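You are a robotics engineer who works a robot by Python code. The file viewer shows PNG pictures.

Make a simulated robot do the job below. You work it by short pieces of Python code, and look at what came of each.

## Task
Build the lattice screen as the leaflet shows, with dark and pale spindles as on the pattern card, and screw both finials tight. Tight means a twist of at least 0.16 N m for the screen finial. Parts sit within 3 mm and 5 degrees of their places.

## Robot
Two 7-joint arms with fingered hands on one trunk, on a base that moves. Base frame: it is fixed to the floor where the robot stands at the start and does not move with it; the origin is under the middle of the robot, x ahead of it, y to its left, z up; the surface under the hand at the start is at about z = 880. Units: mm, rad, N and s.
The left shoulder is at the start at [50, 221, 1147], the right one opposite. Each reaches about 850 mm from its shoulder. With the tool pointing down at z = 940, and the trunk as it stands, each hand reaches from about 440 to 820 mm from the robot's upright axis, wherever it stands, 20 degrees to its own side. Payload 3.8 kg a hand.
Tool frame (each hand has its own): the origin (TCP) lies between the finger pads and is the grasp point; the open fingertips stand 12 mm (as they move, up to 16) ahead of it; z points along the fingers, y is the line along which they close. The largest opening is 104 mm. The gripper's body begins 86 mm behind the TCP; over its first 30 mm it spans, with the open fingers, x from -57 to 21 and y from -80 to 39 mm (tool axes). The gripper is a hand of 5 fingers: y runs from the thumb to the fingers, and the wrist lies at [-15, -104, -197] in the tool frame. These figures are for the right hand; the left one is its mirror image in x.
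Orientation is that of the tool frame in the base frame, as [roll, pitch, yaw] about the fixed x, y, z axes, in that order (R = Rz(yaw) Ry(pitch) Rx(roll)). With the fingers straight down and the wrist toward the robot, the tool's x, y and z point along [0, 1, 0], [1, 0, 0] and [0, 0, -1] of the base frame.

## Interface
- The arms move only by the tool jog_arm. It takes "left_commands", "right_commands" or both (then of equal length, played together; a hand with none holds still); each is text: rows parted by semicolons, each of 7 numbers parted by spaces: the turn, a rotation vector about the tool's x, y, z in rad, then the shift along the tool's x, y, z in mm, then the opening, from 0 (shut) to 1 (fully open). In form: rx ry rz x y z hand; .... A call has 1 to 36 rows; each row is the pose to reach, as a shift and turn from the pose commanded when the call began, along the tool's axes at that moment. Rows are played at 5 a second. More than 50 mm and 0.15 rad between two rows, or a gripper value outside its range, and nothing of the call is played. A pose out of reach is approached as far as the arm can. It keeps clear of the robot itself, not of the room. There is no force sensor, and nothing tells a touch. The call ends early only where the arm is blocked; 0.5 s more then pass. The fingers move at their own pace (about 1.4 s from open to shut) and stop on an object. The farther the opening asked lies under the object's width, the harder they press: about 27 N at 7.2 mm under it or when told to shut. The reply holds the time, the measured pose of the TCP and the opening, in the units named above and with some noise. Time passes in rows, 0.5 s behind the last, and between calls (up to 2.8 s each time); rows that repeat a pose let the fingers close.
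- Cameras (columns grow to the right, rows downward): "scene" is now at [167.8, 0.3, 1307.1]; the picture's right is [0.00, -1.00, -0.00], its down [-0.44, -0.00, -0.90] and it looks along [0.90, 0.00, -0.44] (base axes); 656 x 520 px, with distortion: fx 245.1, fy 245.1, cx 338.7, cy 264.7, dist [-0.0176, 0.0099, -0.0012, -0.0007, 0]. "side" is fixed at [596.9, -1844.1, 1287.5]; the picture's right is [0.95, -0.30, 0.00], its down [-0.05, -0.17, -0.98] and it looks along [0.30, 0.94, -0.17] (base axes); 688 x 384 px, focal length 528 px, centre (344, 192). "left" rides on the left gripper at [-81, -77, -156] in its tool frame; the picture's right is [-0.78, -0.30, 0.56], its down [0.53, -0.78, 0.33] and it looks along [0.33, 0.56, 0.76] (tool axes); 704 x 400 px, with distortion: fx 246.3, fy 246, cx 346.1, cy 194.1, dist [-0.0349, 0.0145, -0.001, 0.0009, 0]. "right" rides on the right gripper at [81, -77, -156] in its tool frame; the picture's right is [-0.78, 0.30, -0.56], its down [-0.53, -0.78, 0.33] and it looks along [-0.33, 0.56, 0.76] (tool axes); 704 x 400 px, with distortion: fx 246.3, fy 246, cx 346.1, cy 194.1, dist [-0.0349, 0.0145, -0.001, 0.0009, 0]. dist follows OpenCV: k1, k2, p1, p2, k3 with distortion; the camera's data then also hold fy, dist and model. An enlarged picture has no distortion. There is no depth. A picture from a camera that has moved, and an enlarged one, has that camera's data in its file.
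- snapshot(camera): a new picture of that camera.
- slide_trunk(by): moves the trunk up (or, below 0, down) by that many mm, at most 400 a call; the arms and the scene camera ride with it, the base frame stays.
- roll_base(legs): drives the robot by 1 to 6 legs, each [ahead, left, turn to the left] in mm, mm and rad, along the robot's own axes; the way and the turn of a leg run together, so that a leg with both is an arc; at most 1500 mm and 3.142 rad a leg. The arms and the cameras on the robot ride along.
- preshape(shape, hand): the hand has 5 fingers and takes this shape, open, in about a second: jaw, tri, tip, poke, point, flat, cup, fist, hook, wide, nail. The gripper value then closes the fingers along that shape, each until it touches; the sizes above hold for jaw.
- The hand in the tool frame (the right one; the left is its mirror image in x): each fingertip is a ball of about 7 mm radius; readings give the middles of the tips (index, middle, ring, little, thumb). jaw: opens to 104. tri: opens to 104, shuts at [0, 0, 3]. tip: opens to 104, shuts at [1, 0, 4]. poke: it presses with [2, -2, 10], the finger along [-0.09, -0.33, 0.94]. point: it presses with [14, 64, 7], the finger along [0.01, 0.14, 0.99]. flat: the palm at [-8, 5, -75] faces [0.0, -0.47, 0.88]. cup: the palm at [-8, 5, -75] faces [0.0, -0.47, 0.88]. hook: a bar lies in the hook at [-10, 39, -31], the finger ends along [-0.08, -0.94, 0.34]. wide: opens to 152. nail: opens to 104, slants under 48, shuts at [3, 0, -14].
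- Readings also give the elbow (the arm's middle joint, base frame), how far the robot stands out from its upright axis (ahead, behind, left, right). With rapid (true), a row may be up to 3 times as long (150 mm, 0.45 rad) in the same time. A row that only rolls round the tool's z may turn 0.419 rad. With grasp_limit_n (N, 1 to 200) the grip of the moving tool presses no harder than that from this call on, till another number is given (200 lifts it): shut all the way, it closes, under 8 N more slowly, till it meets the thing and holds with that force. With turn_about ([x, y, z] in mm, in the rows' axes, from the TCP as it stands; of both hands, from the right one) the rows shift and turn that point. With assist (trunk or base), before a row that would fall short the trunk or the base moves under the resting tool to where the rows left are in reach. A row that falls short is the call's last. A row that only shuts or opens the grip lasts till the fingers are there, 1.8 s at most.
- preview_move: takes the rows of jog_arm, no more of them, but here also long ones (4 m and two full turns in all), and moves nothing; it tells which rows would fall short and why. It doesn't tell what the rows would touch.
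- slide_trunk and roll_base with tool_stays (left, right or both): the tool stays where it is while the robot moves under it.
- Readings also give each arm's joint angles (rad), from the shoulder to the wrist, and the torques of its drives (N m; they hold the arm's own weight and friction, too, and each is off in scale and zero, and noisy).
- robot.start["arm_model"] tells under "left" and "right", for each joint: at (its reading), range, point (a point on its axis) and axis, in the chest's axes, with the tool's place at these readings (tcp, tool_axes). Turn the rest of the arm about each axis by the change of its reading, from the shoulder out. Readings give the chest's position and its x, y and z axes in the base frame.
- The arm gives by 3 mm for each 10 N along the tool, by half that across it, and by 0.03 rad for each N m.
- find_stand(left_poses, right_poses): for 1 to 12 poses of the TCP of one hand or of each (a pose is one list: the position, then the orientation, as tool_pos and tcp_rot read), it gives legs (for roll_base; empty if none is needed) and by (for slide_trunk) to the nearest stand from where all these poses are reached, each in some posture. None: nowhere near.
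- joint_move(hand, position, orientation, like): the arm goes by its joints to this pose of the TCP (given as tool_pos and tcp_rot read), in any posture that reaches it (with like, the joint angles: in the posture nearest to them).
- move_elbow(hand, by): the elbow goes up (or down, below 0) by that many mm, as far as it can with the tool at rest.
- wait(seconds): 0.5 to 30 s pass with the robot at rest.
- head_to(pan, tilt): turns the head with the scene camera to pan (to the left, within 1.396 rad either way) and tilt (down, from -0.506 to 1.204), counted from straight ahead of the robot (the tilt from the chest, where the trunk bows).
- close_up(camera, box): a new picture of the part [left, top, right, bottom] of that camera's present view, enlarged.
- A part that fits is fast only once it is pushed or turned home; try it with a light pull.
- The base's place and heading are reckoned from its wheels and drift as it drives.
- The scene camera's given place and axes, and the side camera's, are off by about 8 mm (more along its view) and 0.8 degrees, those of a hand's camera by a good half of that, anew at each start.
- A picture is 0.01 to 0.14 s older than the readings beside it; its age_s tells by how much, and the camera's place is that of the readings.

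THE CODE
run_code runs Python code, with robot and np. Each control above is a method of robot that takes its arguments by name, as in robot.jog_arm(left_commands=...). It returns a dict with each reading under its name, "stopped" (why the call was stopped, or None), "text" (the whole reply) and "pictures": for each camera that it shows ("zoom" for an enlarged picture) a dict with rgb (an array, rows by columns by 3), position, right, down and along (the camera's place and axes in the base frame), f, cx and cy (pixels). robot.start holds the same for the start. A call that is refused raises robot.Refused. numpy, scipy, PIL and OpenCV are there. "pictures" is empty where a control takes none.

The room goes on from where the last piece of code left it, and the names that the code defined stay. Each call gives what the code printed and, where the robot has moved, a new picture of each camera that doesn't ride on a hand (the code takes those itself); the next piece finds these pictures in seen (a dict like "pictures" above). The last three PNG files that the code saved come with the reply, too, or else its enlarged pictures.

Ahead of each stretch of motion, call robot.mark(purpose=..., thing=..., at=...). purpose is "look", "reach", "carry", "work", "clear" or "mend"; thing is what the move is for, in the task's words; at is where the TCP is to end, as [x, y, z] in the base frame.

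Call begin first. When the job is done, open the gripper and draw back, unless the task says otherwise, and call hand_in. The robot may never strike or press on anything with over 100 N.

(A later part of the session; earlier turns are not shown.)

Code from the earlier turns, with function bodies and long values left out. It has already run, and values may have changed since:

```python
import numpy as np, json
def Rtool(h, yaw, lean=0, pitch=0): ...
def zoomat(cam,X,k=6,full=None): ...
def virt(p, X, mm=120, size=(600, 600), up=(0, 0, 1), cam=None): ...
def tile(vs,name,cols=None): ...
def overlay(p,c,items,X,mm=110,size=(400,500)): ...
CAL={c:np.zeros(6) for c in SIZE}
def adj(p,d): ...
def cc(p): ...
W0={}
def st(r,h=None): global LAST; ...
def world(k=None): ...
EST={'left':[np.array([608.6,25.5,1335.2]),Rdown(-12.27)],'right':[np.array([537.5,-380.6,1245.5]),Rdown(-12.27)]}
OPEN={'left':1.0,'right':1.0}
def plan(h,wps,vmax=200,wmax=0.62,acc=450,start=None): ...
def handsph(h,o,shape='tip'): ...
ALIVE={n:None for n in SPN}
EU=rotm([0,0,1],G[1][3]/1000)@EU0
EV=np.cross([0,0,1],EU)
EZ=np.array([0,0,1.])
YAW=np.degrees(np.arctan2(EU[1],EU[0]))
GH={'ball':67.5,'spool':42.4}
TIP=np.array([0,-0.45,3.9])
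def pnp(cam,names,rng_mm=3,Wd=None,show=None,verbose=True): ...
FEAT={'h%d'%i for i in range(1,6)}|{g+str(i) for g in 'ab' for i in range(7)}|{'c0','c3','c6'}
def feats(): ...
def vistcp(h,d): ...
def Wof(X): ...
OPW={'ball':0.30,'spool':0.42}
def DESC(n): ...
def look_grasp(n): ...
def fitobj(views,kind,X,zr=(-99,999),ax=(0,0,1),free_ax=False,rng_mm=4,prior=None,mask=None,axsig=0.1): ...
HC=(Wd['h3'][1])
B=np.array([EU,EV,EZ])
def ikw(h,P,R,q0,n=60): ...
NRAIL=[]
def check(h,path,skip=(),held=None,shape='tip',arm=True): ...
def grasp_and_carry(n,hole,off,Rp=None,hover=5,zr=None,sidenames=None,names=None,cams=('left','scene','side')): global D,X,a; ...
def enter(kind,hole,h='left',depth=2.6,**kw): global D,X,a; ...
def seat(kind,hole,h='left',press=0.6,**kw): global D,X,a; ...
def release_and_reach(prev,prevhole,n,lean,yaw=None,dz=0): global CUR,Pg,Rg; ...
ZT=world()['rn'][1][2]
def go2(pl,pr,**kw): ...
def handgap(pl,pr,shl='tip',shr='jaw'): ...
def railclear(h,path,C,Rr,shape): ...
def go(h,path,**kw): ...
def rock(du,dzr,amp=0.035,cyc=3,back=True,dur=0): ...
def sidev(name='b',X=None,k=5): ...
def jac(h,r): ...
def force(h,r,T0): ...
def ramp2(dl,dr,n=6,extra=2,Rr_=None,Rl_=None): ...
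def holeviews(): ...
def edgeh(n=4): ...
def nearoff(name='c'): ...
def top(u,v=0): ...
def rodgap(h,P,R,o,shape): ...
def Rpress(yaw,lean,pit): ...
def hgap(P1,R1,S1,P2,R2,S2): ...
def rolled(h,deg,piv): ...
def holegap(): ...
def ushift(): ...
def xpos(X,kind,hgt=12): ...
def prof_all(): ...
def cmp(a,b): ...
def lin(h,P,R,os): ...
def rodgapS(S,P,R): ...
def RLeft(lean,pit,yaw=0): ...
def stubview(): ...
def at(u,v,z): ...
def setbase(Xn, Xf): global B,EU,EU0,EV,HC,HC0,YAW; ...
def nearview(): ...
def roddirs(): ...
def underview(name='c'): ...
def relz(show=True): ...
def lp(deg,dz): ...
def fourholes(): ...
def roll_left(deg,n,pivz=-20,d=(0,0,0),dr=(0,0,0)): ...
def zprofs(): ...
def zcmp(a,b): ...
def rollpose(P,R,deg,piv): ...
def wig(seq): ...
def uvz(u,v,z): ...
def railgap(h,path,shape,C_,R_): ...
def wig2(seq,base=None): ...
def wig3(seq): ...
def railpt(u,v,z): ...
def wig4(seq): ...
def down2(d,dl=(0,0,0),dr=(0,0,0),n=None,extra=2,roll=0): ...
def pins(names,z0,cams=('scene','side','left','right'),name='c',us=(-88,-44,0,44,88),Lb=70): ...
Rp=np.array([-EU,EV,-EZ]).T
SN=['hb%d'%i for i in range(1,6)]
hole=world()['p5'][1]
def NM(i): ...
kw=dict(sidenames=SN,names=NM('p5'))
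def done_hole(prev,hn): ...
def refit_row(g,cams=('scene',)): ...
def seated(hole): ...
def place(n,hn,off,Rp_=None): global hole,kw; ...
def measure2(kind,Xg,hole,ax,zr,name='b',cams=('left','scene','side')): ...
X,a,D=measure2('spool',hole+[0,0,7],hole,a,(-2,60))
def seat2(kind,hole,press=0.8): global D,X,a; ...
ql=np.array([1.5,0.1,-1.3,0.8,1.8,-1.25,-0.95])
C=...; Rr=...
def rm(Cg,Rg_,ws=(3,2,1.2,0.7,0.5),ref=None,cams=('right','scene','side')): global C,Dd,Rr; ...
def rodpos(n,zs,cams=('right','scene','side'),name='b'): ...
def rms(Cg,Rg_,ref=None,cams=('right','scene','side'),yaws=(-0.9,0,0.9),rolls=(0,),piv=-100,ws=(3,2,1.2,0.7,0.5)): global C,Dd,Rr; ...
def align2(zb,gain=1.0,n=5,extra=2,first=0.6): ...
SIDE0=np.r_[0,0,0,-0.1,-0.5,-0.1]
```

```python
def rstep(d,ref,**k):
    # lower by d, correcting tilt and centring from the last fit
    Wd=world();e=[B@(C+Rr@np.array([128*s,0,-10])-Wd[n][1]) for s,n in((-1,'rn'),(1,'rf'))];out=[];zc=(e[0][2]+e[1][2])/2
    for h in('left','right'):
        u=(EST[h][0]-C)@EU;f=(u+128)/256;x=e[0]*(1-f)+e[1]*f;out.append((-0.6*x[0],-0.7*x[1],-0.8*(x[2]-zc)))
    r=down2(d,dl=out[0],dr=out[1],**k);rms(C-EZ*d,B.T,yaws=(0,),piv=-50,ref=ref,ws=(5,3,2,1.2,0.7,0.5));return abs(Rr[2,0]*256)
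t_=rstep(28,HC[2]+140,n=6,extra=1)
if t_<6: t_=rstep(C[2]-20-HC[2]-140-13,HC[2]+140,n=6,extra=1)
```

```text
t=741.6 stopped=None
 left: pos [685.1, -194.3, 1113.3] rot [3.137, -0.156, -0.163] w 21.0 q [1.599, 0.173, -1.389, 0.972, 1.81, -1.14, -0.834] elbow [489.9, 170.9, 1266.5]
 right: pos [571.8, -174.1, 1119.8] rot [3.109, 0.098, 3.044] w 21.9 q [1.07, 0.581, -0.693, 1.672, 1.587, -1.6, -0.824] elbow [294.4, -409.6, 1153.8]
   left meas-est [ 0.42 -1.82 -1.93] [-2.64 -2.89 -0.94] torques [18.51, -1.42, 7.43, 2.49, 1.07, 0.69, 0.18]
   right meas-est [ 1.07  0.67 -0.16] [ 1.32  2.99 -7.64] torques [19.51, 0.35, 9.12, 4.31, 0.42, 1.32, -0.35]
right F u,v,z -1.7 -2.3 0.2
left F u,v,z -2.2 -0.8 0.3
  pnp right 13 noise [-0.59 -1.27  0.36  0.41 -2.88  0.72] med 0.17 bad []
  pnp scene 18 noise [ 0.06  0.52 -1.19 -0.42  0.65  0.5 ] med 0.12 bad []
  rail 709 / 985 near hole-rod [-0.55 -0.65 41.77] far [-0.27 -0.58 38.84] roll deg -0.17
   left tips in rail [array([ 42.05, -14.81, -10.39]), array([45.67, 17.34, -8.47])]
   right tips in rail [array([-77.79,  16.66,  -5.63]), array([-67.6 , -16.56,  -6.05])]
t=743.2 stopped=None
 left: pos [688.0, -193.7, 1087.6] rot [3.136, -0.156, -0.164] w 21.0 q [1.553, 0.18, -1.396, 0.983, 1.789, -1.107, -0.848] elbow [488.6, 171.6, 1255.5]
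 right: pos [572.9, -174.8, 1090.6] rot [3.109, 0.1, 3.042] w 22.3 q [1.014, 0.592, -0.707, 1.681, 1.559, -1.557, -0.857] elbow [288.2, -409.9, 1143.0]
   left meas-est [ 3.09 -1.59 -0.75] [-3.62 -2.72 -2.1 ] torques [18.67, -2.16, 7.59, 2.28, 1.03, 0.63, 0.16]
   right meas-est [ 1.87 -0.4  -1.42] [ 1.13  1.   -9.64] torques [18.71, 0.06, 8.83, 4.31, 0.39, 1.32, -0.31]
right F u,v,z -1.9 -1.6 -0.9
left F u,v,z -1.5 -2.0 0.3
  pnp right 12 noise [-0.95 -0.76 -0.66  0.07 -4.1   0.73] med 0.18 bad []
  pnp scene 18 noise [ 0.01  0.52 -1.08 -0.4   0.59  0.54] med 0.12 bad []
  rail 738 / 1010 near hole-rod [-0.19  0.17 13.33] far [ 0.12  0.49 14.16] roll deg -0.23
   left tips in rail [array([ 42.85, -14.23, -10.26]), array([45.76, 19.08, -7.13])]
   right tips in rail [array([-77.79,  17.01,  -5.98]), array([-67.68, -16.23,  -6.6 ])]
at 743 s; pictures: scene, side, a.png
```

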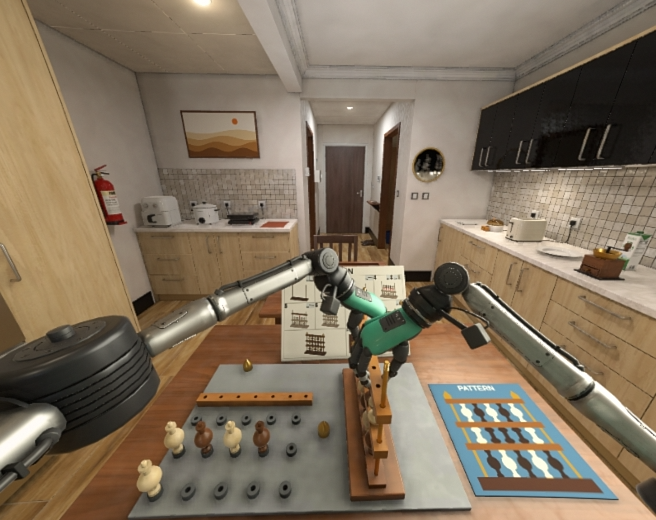

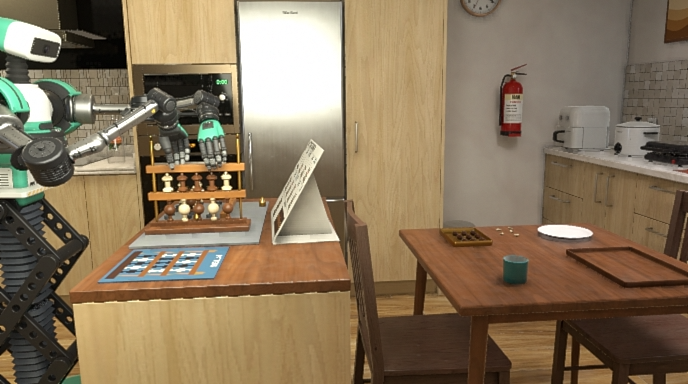

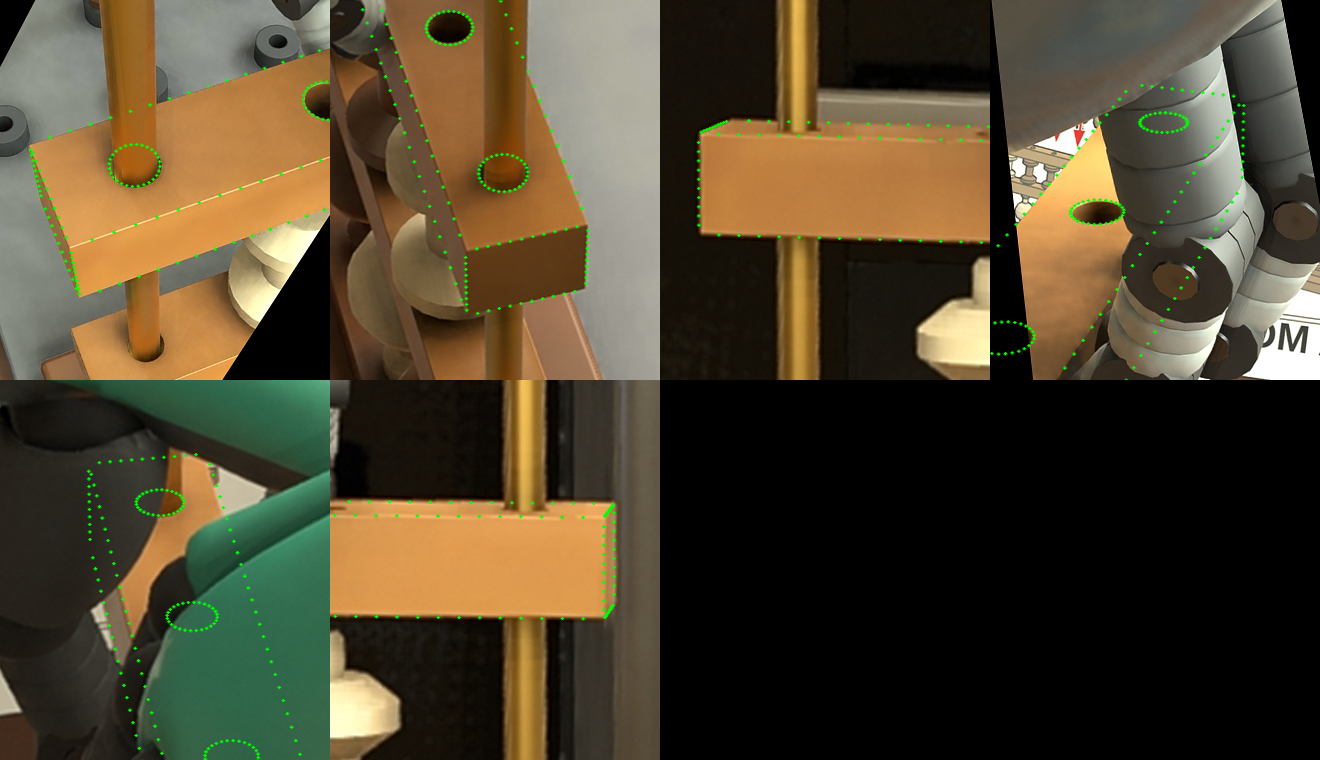

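```python
t_=rstep(8.5,HC[2]+140,n=3,extra=2);h_=C[2]-20-HC[2]-140;print(h_)
if h_<6.8 and t_<4:
    t_=rstep(h_+3,HC[2]+140,n=3,extra=2)
z=zoomat('side',C-EZ*30,k=5);tile([virt(z,C-EZ*30,150,(1300,600),cam=cc(z))],'b')
```

```text
t=744.2 stopped=None
 left: pos [687.2, -193.2, 1078.9] rot [3.136, -0.156, -0.164] w 21.0 q [1.538, 0.18, -1.396, 0.981, 1.782, -1.096, -0.855] elbow [490.0, 172.4, 1246.5]
 right: pos [574.9, -173.7, 1081.3] rot [3.109, 0.098, 3.042] w 21.9 q [0.998, 0.593, -0.71, 1.679, 1.55, -1.546, -0.867] elbow [286.7, -411.6, 1139.3]
   left meas-est [ 2.35 -0.79 -0.83] [-3.62 -2.72 -2.1 ] torques [19.32, -1.44, 7.75, 2.62, 0.87, 1.06, 0.17]
   right meas-est [ 3.82  0.91 -2.4 ] [ 1.32  2.99 -9.64] torques [18.72, -0.6, 8.67, 4.92, 0.77, 1.13, -0.32]
right F u,v,z -3.8 -0.9 -0.2
left F u,v,z -1.3 -1.3 1.4
  pnp right 13 noise [-1.74 -1.49 -0.44  0.28 -3.89  0.5 ] med 0.16 bad []
  pnp scene 18 noise [ 0.03  0.52 -1.13 -0.41  0.64  0.51] med 0.12 bad []
  rail 790 / 1186 near hole-rod [0.33 0.44 5.11] far [0.63 0.5  3.99] roll deg -0.09
   left tips in rail [array([ 44.03, -15.52, -11.11]), array([46.83, 17.81, -8.1 ])]
   right tips in rail [array([-77.73,  17.05,  -6.19]), array([-67.61, -16.19,  -6.65])]
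4.5503651969755765
t=745.3 stopped=None
 left: pos [686.1, -194.8, 1073.8] rot [3.134, -0.158, -0.162] w 21.0 q [1.527, 0.183, -1.398, 0.99, 1.773, -1.084, -0.853] elbow [490.8, 176.7, 1247.7]
 right: pos [572.3, -174.0, 1077.8] rot [3.106, 0.105, 3.041] w 21.7 q [0.986, 0.597, -0.712, 1.682, 1.545, -1.536, -0.876] elbow [283.6, -411.6, 1135.0]
   left meas-est [ 1.65 -2.12  1.46] [-5.89 -4.38 -0.41] torques [16.97, -1.82, 6.42, 2.91, 0.95, 0.44, 0.21]
   right meas-est [1.54 0.88 1.89] [  3.63  -4.26 -10.33] torques [16.97, 0.08, 7.47, 4.79, 0.41, 0.94, -0.29]
right F u,v,z -4.6 -1.5 -3.4
left F u,v,z -3.2 -1.1 -2.0
  pnp right 13 noise [-1.53 -1.93  0.24  0.26 -3.17  0.14] med 0.13 bad []
  pnp scene 18 noise [-0.02  0.59 -1.33 -0.29  0.64  0.55] med 0.13 bad []
  rail 773 / 1193 near hole-rod [-0.1   0.45 -0.28] far [0.2  0.23 0.48] roll deg 0.24
   left tips in rail [array([ 42.87, -15.6 , -10.81]), array([46.11, 17.77, -8.73])]
   right tips in rail [array([-77.71,  16.93,  -6.29]), array([-67.56, -16.3 ,  -6.64])]
at 745 s; pictures: scene, side, a.png, b.png
```

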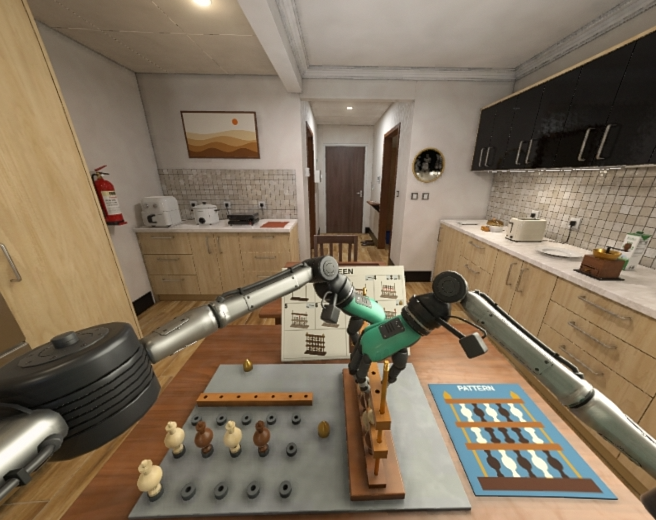

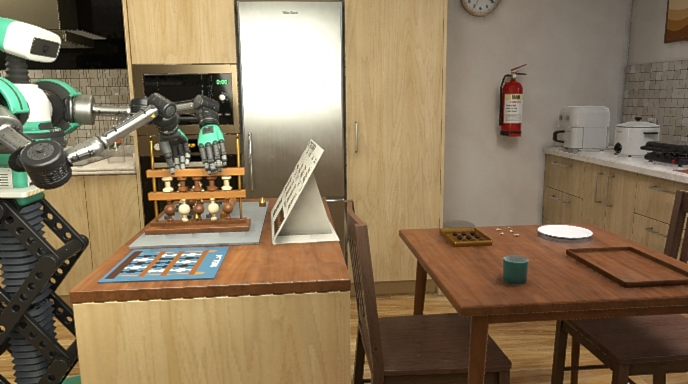

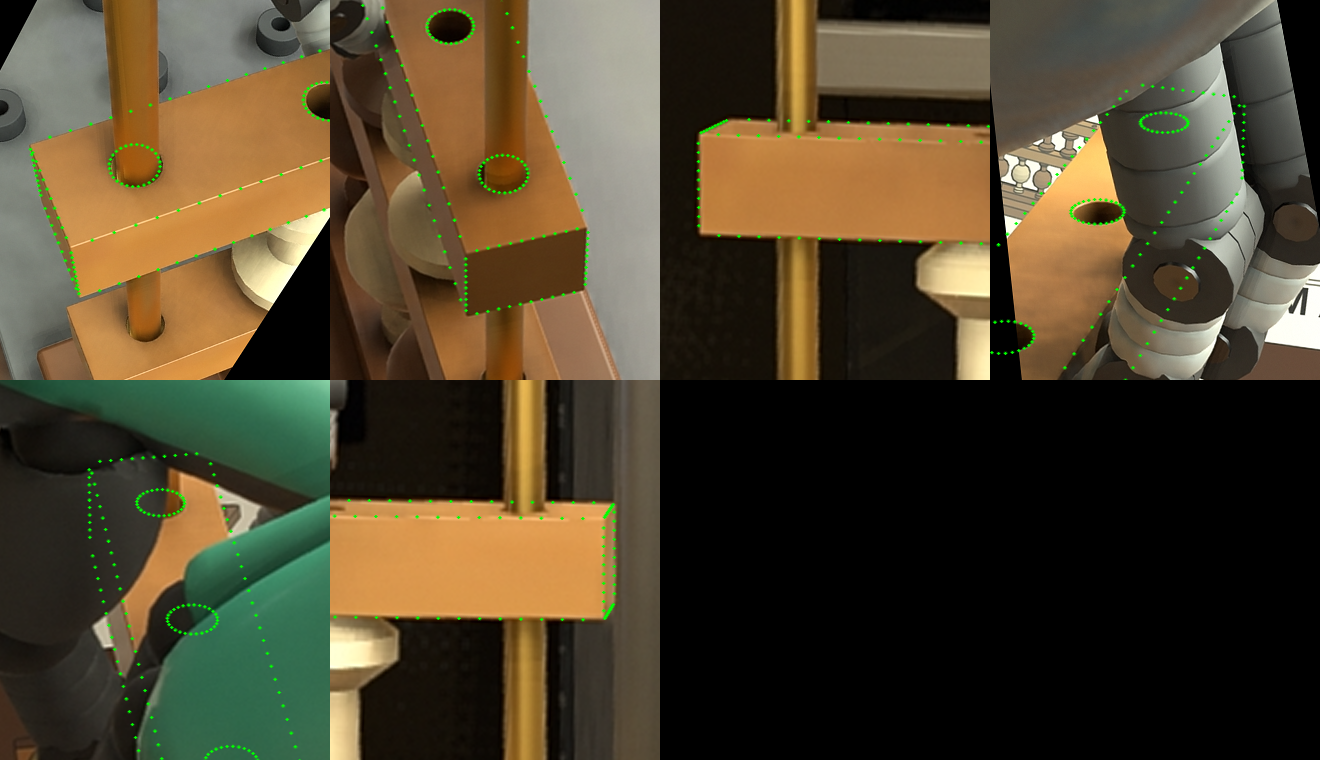

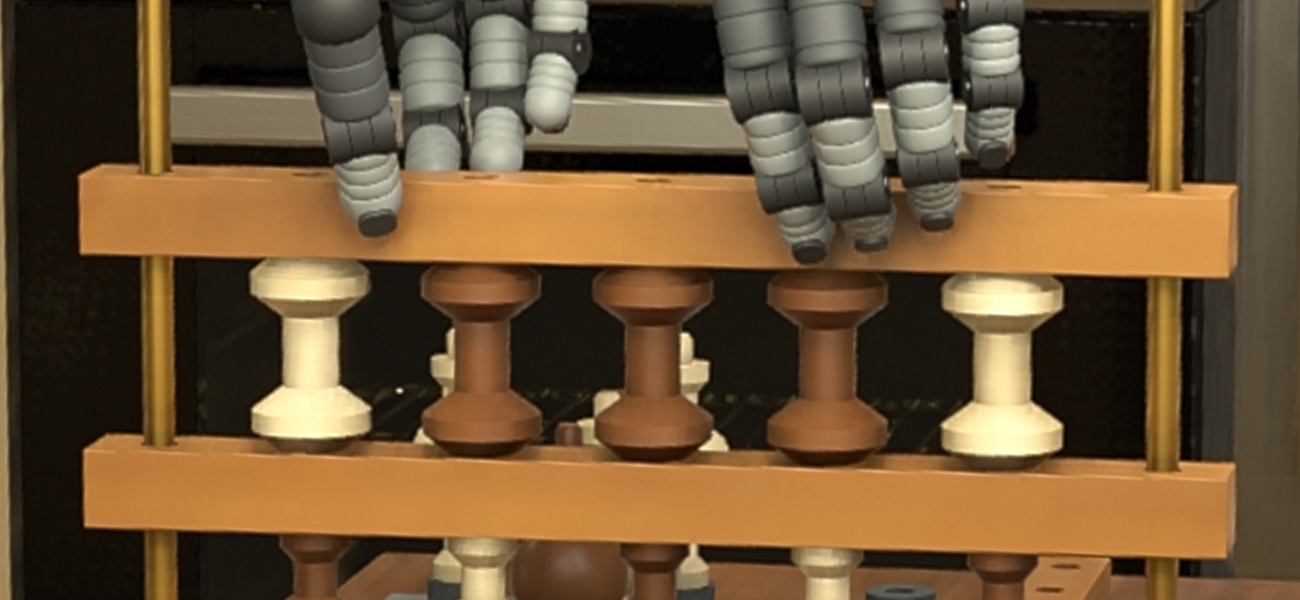

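```python
NRAIL[:]=[90,160]
Pl,Rl_=EST['left'];Pr,Rr_=EST['right'];OPEN['left']=OPEN['right']=0.38
prel=[(Pl+EZ*1,Rl_,0.24),(Pl+EZ*2,Rl_,0.38)];prer=[(Pr+EZ*1,Rr_,0.24),(Pr+EZ*2,Rr_,0.38)]
pl=plan('left',[dict(P=Pl+EZ*42,v=110,r=12),dict(P=uvz(0,120,1120),R=Rtool('left',YAW-90,20),o=0.6)],start=(Pl+EZ*2,Rl_))
pr=plan('right',[dict(P=Pr+EZ*45,v=110,r=12),dict(P=uvz(-75,-120,1228),R=Rp,o=0.42)],start=(Pr+EZ*2,Rr_))
c1=check('left',pl[1:],shape='jaw');c2=check('right',pr[1:],shape='jaw');c3=handgap(pl,pr,'jaw','jaw')
print([railgap('left',[p],'jaw',C,Rr)[0] for p in pl],[railgap('right',[p],'jaw',C,Rr)[0] for p in pr])
if min(c1,c2,c3)>4:
    robot.mark(purpose='clear',thing='second rail',at=[float(x) for x in pl[-1][0]])
    r=go2(prel+pl,prer+pr)
    robot.mark(purpose='reach',thing=DESC('B3'),at=[float(x) for x in world()['B3'][1]+[0,0,67]])
    r=robot.preshape(shape='tip',hand='left');st(r);OPEN['left']=1.0
    rms(C,Rr,yaws=(0,),ref=HC[2]+140,cams=('right','left','scene','side'))
    for i,u in enumerate((-88,-44,0,44,88)):
        W0['q%d'%(i+1)]=('hole',Wof(C+Rr@[u,0,0]));FEAT.add('q%d'%(i+1))
    Wd=world()
    for i,lean in((5,28),(5,24),(4,12),(4,8),(3,4),(2,0),(1,0)):
        R=Rtool('left',YAW-90,lean);P=Wd['q%d'%i][1]+[0,0,67]-R@TIP
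        S=handsph('left',0.3,'tip');q=S[:,:3]@R.T+P;g=[]
        for n in('rn','rf'):
            X_=Wd[n][1];g.append(round(float((np.hypot(np.linalg.norm((q-X_)[:,:2],axis=1),np.maximum(q[:,2]-ZT,0))-S[:,3]-4).min()),1))
        print(i,lean,g,ikw('left',P+EZ*25,R,ql)[:3])
```

```text
clear [('C1', (11.2, 0, 0)), ('B5', (15.7, 0, 30)), ('rf', (34.0, 1, 40)), ('A3', (35.5, 0, 0))] joint margin 0.57 ikerr 0.0 rows 7
  boxes {'set rail 1': (13.5, 0, 0)}
  clear [('C3', (18.6, 0, 0)), ('A5', (19.3, 0, 30)), ('rn', (22.3, 0, 51)), ('A3', (38.2, 0, 30))] joint margin 0.37 ikerr 0.0 rows 8
  boxes {'set rail 1': (18.4, 0, 0)}
  hand gap (12.5, 3, (np.int64(9), np.int64(45)))
[3.8, 13.7, 23.8, 26.0, 39.9, 56.0, 66.7, 70.8] [5.4, 18.1, 37.1, 60.2, 85.9, 99, 99, 99, 99]
t=748.1 stopped=None
 left: pos [664.2, -72.1, 1119.8] rot [3.135, -0.351, -0.191] w 62.1 q [1.576, 0.707, -1.407, 1.634, 1.712, -1.002, -0.78] elbow [467.3, 321.1, 1259.8]
 right: pos [545.9, -288.2, 1227.7] rot [-3.14, -0.002, 2.937] w 42.9 q [1.333, 0.754, -0.665, 1.494, 1.822, -1.84, -0.777] elbow [283.8, -448.4, 1227.4]
   left meas-est [ 1.04 -2.76 -0.2 ] [-6.45 -0.7   4.75] torques [16.69, -0.53, 9.06, 0.65, 0.23, 0.83, 0.05]
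   right meas-est [ 3.49  1.69 -0.3 ] [-1.16  2.28 -6.58] torques [19.21, 1.32, 7.73, 3.27, 0.38, 0.47, -0.2]
t=749.0 stopped=None
 left: pos [664.0, -72.4, 1120.0] rot [3.135, -0.353, -0.191] w 102.9 q [1.576, 0.707, -1.407, 1.634, 1.712, -1.002, -0.78] elbow [470.0, 325.6, 1263.1]
 right: pos [545.7, -288.3, 1227.7] rot [-3.141, -0.001, 2.939] w 42.9 q [1.333, 0.754, -0.665, 1.494, 1.822, -1.84, -0.777] elbow [283.8, -448.4, 1227.4]
  pnp right 18 noise [-1.12 -1.87 -0.34  0.83 -2.19 -0.22] med 0.17 bad []
  pnp left 6 noise [ 0.27 -1.29  0.26  2.27  0.47 -1.04] med 0.13 bad []
  pnp scene 18 noise [-0.09  0.45 -1.31 -0.28  0.83  0.29] med 0.12 bad []
  rail 1522 / 2076 near hole-rod [ 0.19  0.12 -0.04] far [0.5  0.07 0.39] roll deg 0.48
   left tips in rail [array([ 1.86, 60.55, 37.92]), array([  0.22, 176.75,  36.79])]
   right tips in rail [array([-79.47, -89.48, 143.62]), array([ -73.88, -146.29,  145.  ])]
5 28 [94.0, 13.7] (array([ 1.56,  0.18, -1.17,  1.08,  1.45, -1.1 , -0.88]), 0.0, 0.58)
5 24 [104.3, 10.0] (array([ 1.57,  0.13, -1.16,  0.97,  1.5 , -1.16, -0.92]), 0.0, 0.53)
4 12 [117.2, 37.3] (array([ 1.59,  0.14, -1.16,  0.98,  1.63, -1.29, -0.82]), 0.0, 0.54)
4 8 [127.2, 33.8] (array([ 1.61,  0.08, -1.15,  0.86,  1.67, -1.35, -0.85]), 0.0, 0.49)
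3 4 [107.8, 74.4] (array([ 1.58,  0.18, -1.17,  1.09,  1.71, -1.36, -0.69]), 0.0, 0.59)
2 0 [72.2, 115.6] (array([ 1.57,  0.26, -1.18,  1.28,  1.75, -1.37, -0.55]), 0.0, 0.64)
1 0 [34.2, 159.5] (array([ 1.55,  0.35, -1.2 ,  1.5 ,  1.75, -1.33, -0.41]), 0.0, 0.68)
at 749 s; pictures: scene, side, a.png
```

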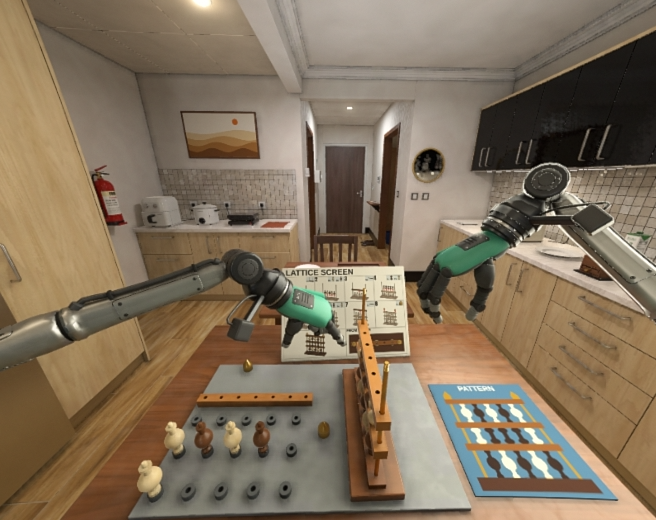

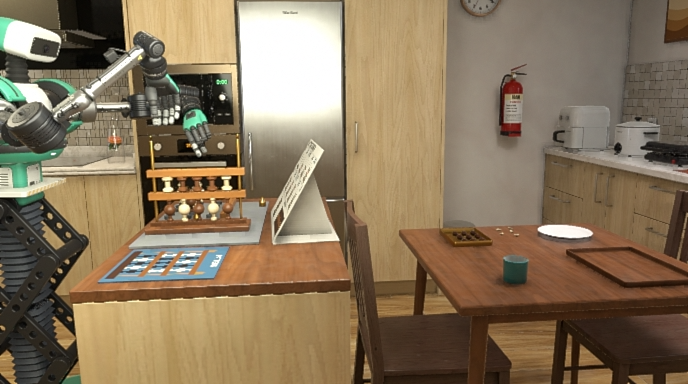

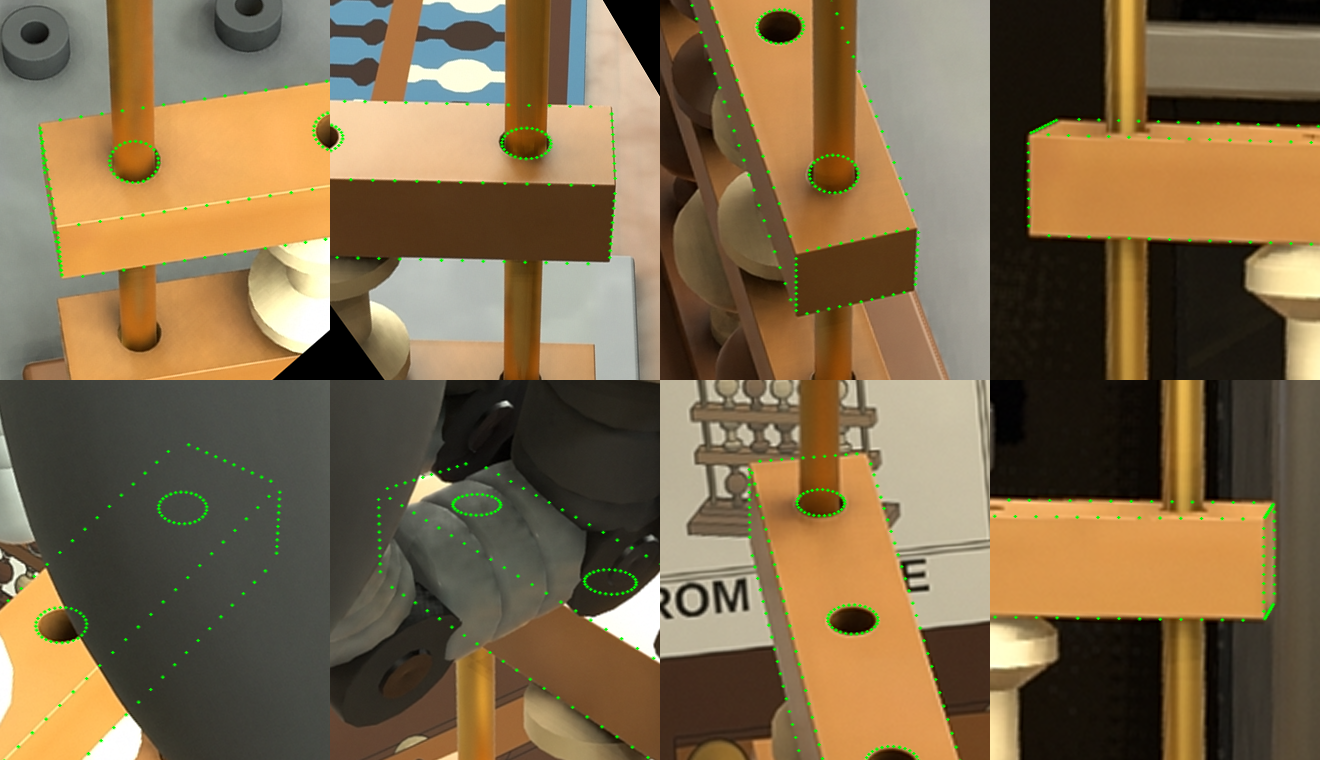

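```python
def measure(kind,Xg,hole,cams=('left','scene','side'),zr=None,names=None,sidenames=None,name='a',rng_mm=4,ax=(0,0,1)):
    cams=list(cams)+(['right'] if USER else []);views=[];D={}
    for cam in cams:
        D[cam]=CAL['side']+SIDE0 if cam=='side' else pnp(cam,(names or feats())+list(ALIVE))[0]
        z=zoomat(cam,Xg+[0,0,30],k=5 if cam=='left' else 6);views.append((z,adj(z,D[cam])))
    zr=zr or (-9,60)
    X,a,inf=fitobj([v for v,c in zip(views,cams) if c!='side'],kind,Xg,zr=zr,free_ax=True,rng_mm=rng_mm,ax=ax);best=None
    for du,dv in((0,0),(0.03,0),(-0.03,0),(0,0.03),(0,-0.03)):
        a0=a+EU*du+EV*dv;Xf,af,inf=fitobj(views,kind,X-(a0-a)*25,zr=(zr[0],80),free_ax=True,rng_mm=0,ax=a0)
        if best is None or inf['inl']>best[2]['inl']: best=(Xf,af,inf)
    X,a,inf=best;print('  fit',inf['inl'],'/',inf['n'],'tilt u,v deg',np.degrees([a@EU,a@EV]),'tip-hole u,v,z',B@(X-9*a-hole))
    tile([overlay(z,c,[(kind,X,a),('hole',hole,(0,0,1))],X+[0,0,32],115,(330,480)) for z,c in views],name)
    return X,a,D
USER=False
d,_=pnp('left',feats()+list(ALIVE));EST['left'][0]=vistcp('left',d)[0]
n='B3';Rg=Rtool('left',YAW-90,26);Pg=world()[n][1]+[0,0,GH['ball']]-Rg@TIP;CUR=n
path=plan('left',[dict(P=np.r_[Pg[:2],1045],R=Rg,o=OPW['ball'],r=35),dict(P=Pg,v=85)]);c=check('left',path)
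if c>1.5:
    go('left',path+[path[-1]]);off=look_grasp(n)
```

```text
pnp left 9 noise [ 0.59 -1.84  0.16  1.82 -0.02  0.87] med 0.07 bad []
  clear [('B3', (5.2, 10, 10)), ('B4', (17.0, 10, 1)), ('B2', (18.5, 10, 11))] joint margin 0.52 ikerr 0.0 rows 11
t=751.7 stopped=None
 left: pos [633.8, 107.1, 967.0] rot [3.137, -0.455, -0.191] w 29.7 q [1.166, 1.271, -1.407, 1.93, 1.756, -0.67, -1.258] elbow [354.8, 453.6, 1222.0]
  rows 12 meas-est [ 2.2   0.76 -3.89] [-4.28 -0.39  4.99] tips [0.5, 23.1, 4.1] [0.3, -22.5, 2.5]
  pnp left 9 noise [-0.29 -0.29 -0.91 -0.82 -0.49  1.05] med 0.1 bad []
  grasp: vis-est [ 1.15  0.51 -3.1 ] tips mid - grip point u,v,z [ 1.13 -0.02 -2.38]
at 752 s; pictures: scene, side, a.png
```

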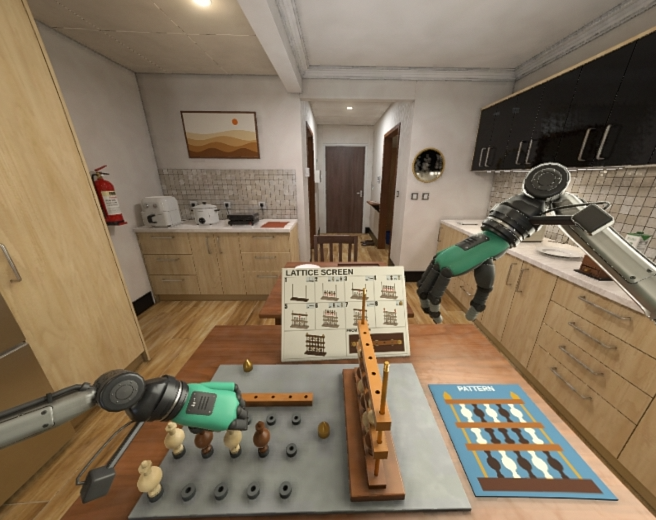

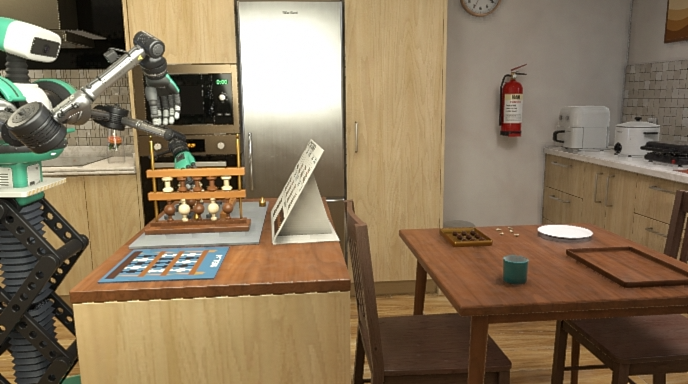

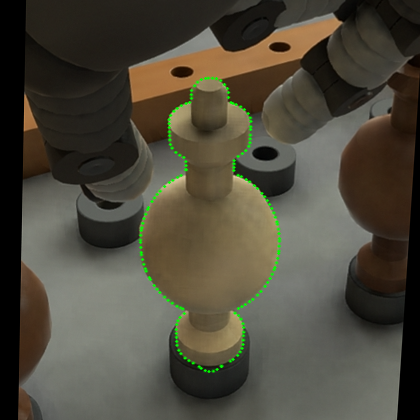

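```python
def place(n,hn,off):
    global hole,kw
    kind=W0[n][0];hole=world()[hn][1];kw=dict(sidenames=SN,names=NM(hn))
    if not grasp_and_carry(n,hole,off,**kw): return False
    d=X-9*a-hole
    if a[2]<np.cos(np.radians(4.5)) or np.hypot(*d[:2])>5.5 or not(2<d[2]<9.5): print('CHECK');return False
    a0=a.copy();ok=enter(kind,hole,depth=2.8,**kw);d=X-9*a-hole
    ok=(ok and d[2]<-1.6) or (np.hypot(*d[:2])<0.8 and d[2]<0.3 and np.linalg.norm(a-a0)<0.02)
    return ok and seat(kind,hole,**kw)
ok=place('B3','q5',off*0.8);print(ok)
```

```text
clear [('B5', (14.9, 14, 68)), ('rf', (18.0, 14, 66)), ('B4', (19.8, 3, 67)), ('B2', (23.2, 0, 66)), ('C1', (38.1, 14, 68))] joint margin 0.54 ikerr 0.0 rows 15
t=756.2 stopped=None
 left: pos [725.3, -203.6, 1165.2] rot [3.137, -0.455, -0.191] w 13.3 q [1.676, 0.201, -1.401, 1.037, 1.688, -1.0, -0.897] elbow [486.4, 179.4, 1287.7]
  rows 18 meas-est [1.53 0.51 0.8 ] [-4.28 -0.39  4.99] tips [-1.1, 11.8, 4.6] [0.3, -14.8, 3.4]
  pnp left 5 noise [-0.04 -1.03 -0.89 -0.29  1.03  0.42] med 0.04 bad []
  pnp scene 21 noise [-0.29  0.31 -1.58 -0.14  0.8  -0.02] med 0.14 bad []
  fit 331 / 474 tilt u,v deg [ 0.14 -0.31] tip-hole u,v,z [0.7  1.85 7.13]
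  vis-est [0.03 0.74 1.4 ]
t=757.4 stopped=None
 left: pos [724.9, -204.7, 1154.7] rot [3.137, -0.455, -0.191] w 13.3 q [1.66, 0.202, -1.407, 1.045, 1.676, -0.986, -0.894] elbow [489.3, 180.6, 1285.6]
  rows 4 meas-est [2.18 1.08 0.23] [-4.28 -0.39  4.99] tips [-1.1, 11.8, 4.6] [0.3, -14.8, 3.4]
  pnp left 5 noise [-0.51 -0.9  -1.72 -0.62  1.33  0.84] med 0.04 bad []
  pnp scene 21 noise [-0.2   0.39 -1.5  -0.2   0.75  0.06] med 0.13 bad []
  fit 286 / 444 tilt u,v deg [ 0.27 -0.28] tip-hole u,v,z [ 0.38  0.15 -2.37]
  entered True
t=758.2 stopped=None
 left: pos [724.2, -204.9, 1148.3] rot [3.137, -0.455, -0.191] w 13.3 q [1.649, 0.206, -1.41, 1.056, 1.667, -0.976, -0.89] elbow [487.7, 182.2, 1277.7]
  rows 2 meas-est [2.02 0.58 0.66] [-4.28 -0.39  4.99] tips [-1.1, 11.8, 4.6] [0.3, -14.8, 3.4]
  pnp left 5 noise [-0.3  -0.39 -1.29  0.15  0.09  0.06] med 0.03 bad []
  pnp scene 21 noise [-0.1   0.39 -1.43 -0.22  0.8   0.06] med 0.13 bad []
  fit 268 / 406 tilt u,v deg [ 0.01 -0.44] tip-hole u,v,z [ 0.33 -0.3  -8.75]
  seated True
True
at 758 s; pictures: scene, side, a.png, b.png, c.png
```

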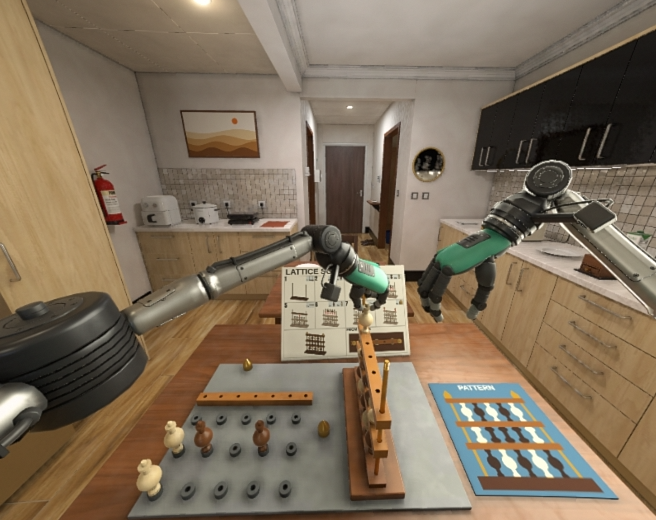

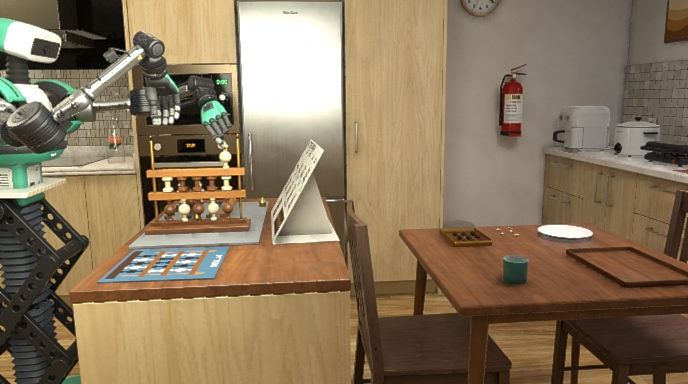

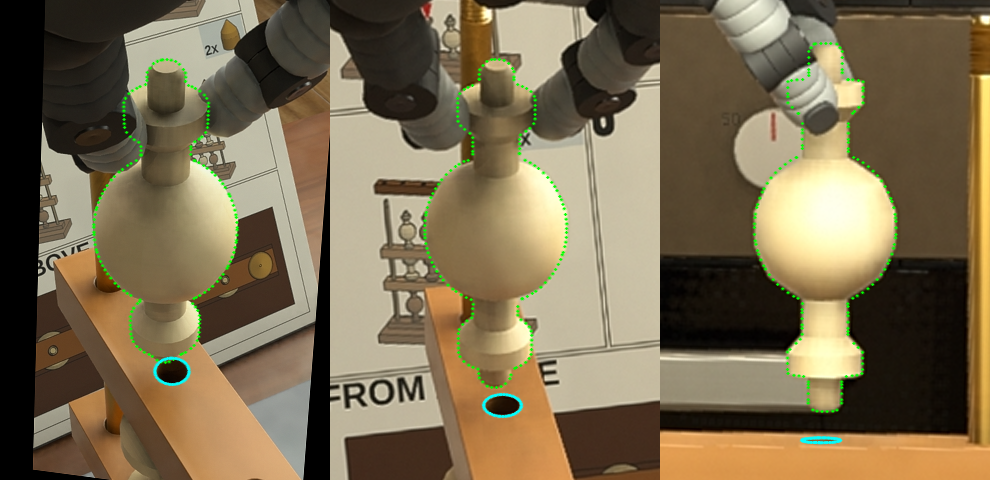

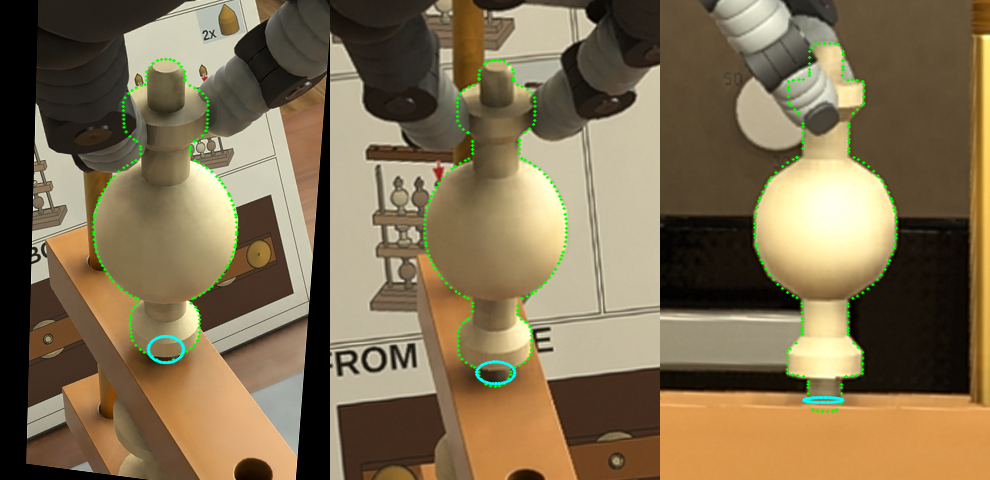

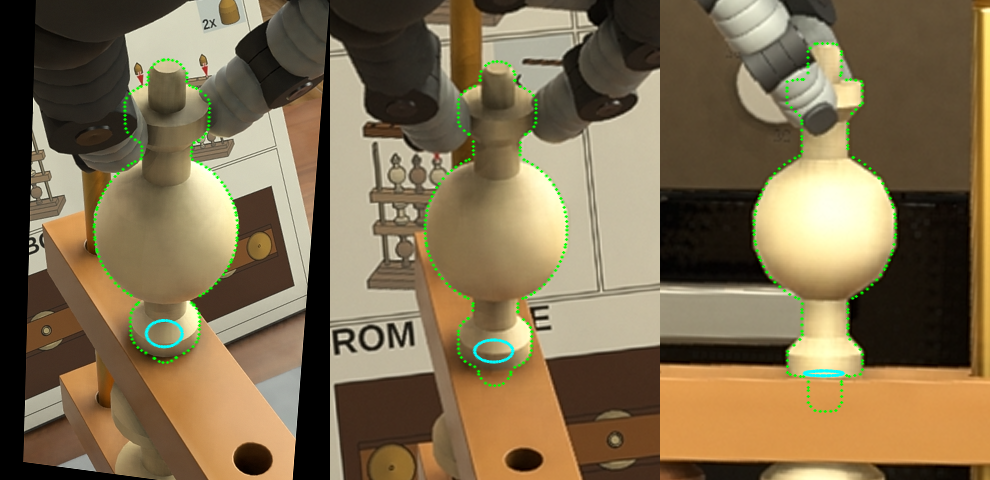

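```python
done_hole('B3','q5')
off=release_and_reach('B3',hole,'B4',12,dz=1.2)
if off is not None:
    refit_row('q');ok=place('B4','q4',off*0.75);print(ok)
```

```text
clear [('B3', (3.6, 0, 10)), ('B4', (5.2, 15, 10)), ('rf', (15.0, 0, 36))] joint margin 0.57 ikerr 0.0 rows 16
t=759.9 stopped=None
 left: pos [724.3, -204.9, 1148.0] rot [3.137, -0.455, -0.191] w 30.3 q [1.649, 0.206, -1.41, 1.056, 1.667, -0.976, -0.89] elbow [487.7, 182.2, 1277.7]
  rows 1 meas-est [ 1.78  0.61 -0.78] [-4.28 -0.39  4.99] tips [-0.4, 23.4, 4.6] [-0.7, -24.4, 2.9]
t=763.6 stopped=None
 left: pos [622.3, 48.2, 970.8] rot [3.138, -0.21, -0.195] w 30.3 q [1.295, 1.044, -1.459, 1.798, 1.796, -0.883, -1.037] elbow [409.6, 410.2, 1212.0]
  rows 16 meas-est [ 1.96 -0.32 -1.57] [-3.56  0.14  2.26] tips [-0.4, 23.4, 4.6] [-0.7, -24.4, 2.9]
  pnp left 13 noise [ 1.34 -1.1  -2.11  1.44 -1.38  1.12] med 0.14 bad []
  grasp: vis-est [-0.06  0.15 -0.92] tips mid - grip point u,v,z [-0.65  0.17  0.31]
  pnp scene 14 noise [ 0.01  0.18 -0.91 -1.26  0.34  0.31] med 0.12 bad []
rail q 4 [-0.18  0.18  1.08] 0.24917526273998192
  clear [('B3', (11.0, 13, 66)), ('C1', (15.4, 13, 68)), ('A3', (38.3, 13, 68)), ('B5', (38.5, 13, 68))] joint margin 0.55 ikerr 0.0 rows 14
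t=767.8 stopped=None
 left: pos [682.7, -195.0, 1167.1] rot [3.138, -0.21, -0.195] w 12.9 q [1.663, 0.18, -1.353, 1.004, 1.799, -1.185, -0.827] elbow [488.9, 173.7, 1292.5]
  rows 16 meas-est [1.35 0.37 1.95] [-3.56  0.14  2.26] tips [-0.7, 12.6, 4.4] [0.4, -15.3, 2.9]
  pnp left 5 noise [-0.05 -1.58 -1.82 -0.28  0.42 -0.27] med 0.1 bad []
  pnp scene 20 noise [ 0.13  0.61 -1.29 -0.15  0.74  0.51] med 0.14 bad []
  fit 278 / 472 tilt u,v deg [-0.22 -0.93] tip-hole u,v,z [-0.44  2.21  8.15]
  vis-est [-1.58  0.39  2.28]
t=768.9 stopped=None
 left: pos [683.2, -196.7, 1157.7] rot [3.138, -0.21, -0.195] w 12.9 q [1.646, 0.18, -1.356, 1.005, 1.791, -1.169, -0.831] elbow [487.3, 174.6, 1287.0]
  rows 4 meas-est [1.86 0.93 3.5 ] [-3.56  0.14  2.26] tips [-0.7, 12.6, 4.4] [0.4, -15.3, 2.9]
  pnp left 5 noise [ 0.25 -1.19 -1.06  0.79 -0.95  1.11] med 0.09 bad []
  pnp scene 20 noise [ 0.01  0.58 -1.56 -0.13  0.55  0.42] med 0.13 bad []
  fit 284 / 439 tilt u,v deg [-0.08 -0.88] tip-hole u,v,z [ 0.58  0.13 -2.4 ]
  entered True
t=769.6 stopped=None
 left: pos [682.7, -194.6, 1149.0] rot [3.136, -0.215, -0.191] w 13.0 q [1.634, 0.188, -1.358, 1.021, 1.784, -1.159, -0.829] elbow [490.1, 176.2, 1283.5]
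  rows 2 meas-est [1.56 2.14 1.6 ] [-6.44 -4.4   5.83] tips [-0.7, 12.6, 4.4] [0.4, -15.3, 2.9]
  pnp left 5 noise [ 0.21 -2.17 -1.61  0.4   0.72  1.21] med 0.08 bad []
  pnp scene 20 noise [-0.01  0.63 -1.29 -0.04  0.79  0.45] med 0.14 bad []
  fit 239 / 399 tilt u,v deg [ 0.01 -0.7 ] tip-hole u,v,z [ 0.27  0.17 -9.26]
  seated True
True
at 770 s; pictures: scene, side, a.png, b.png, c.png
```

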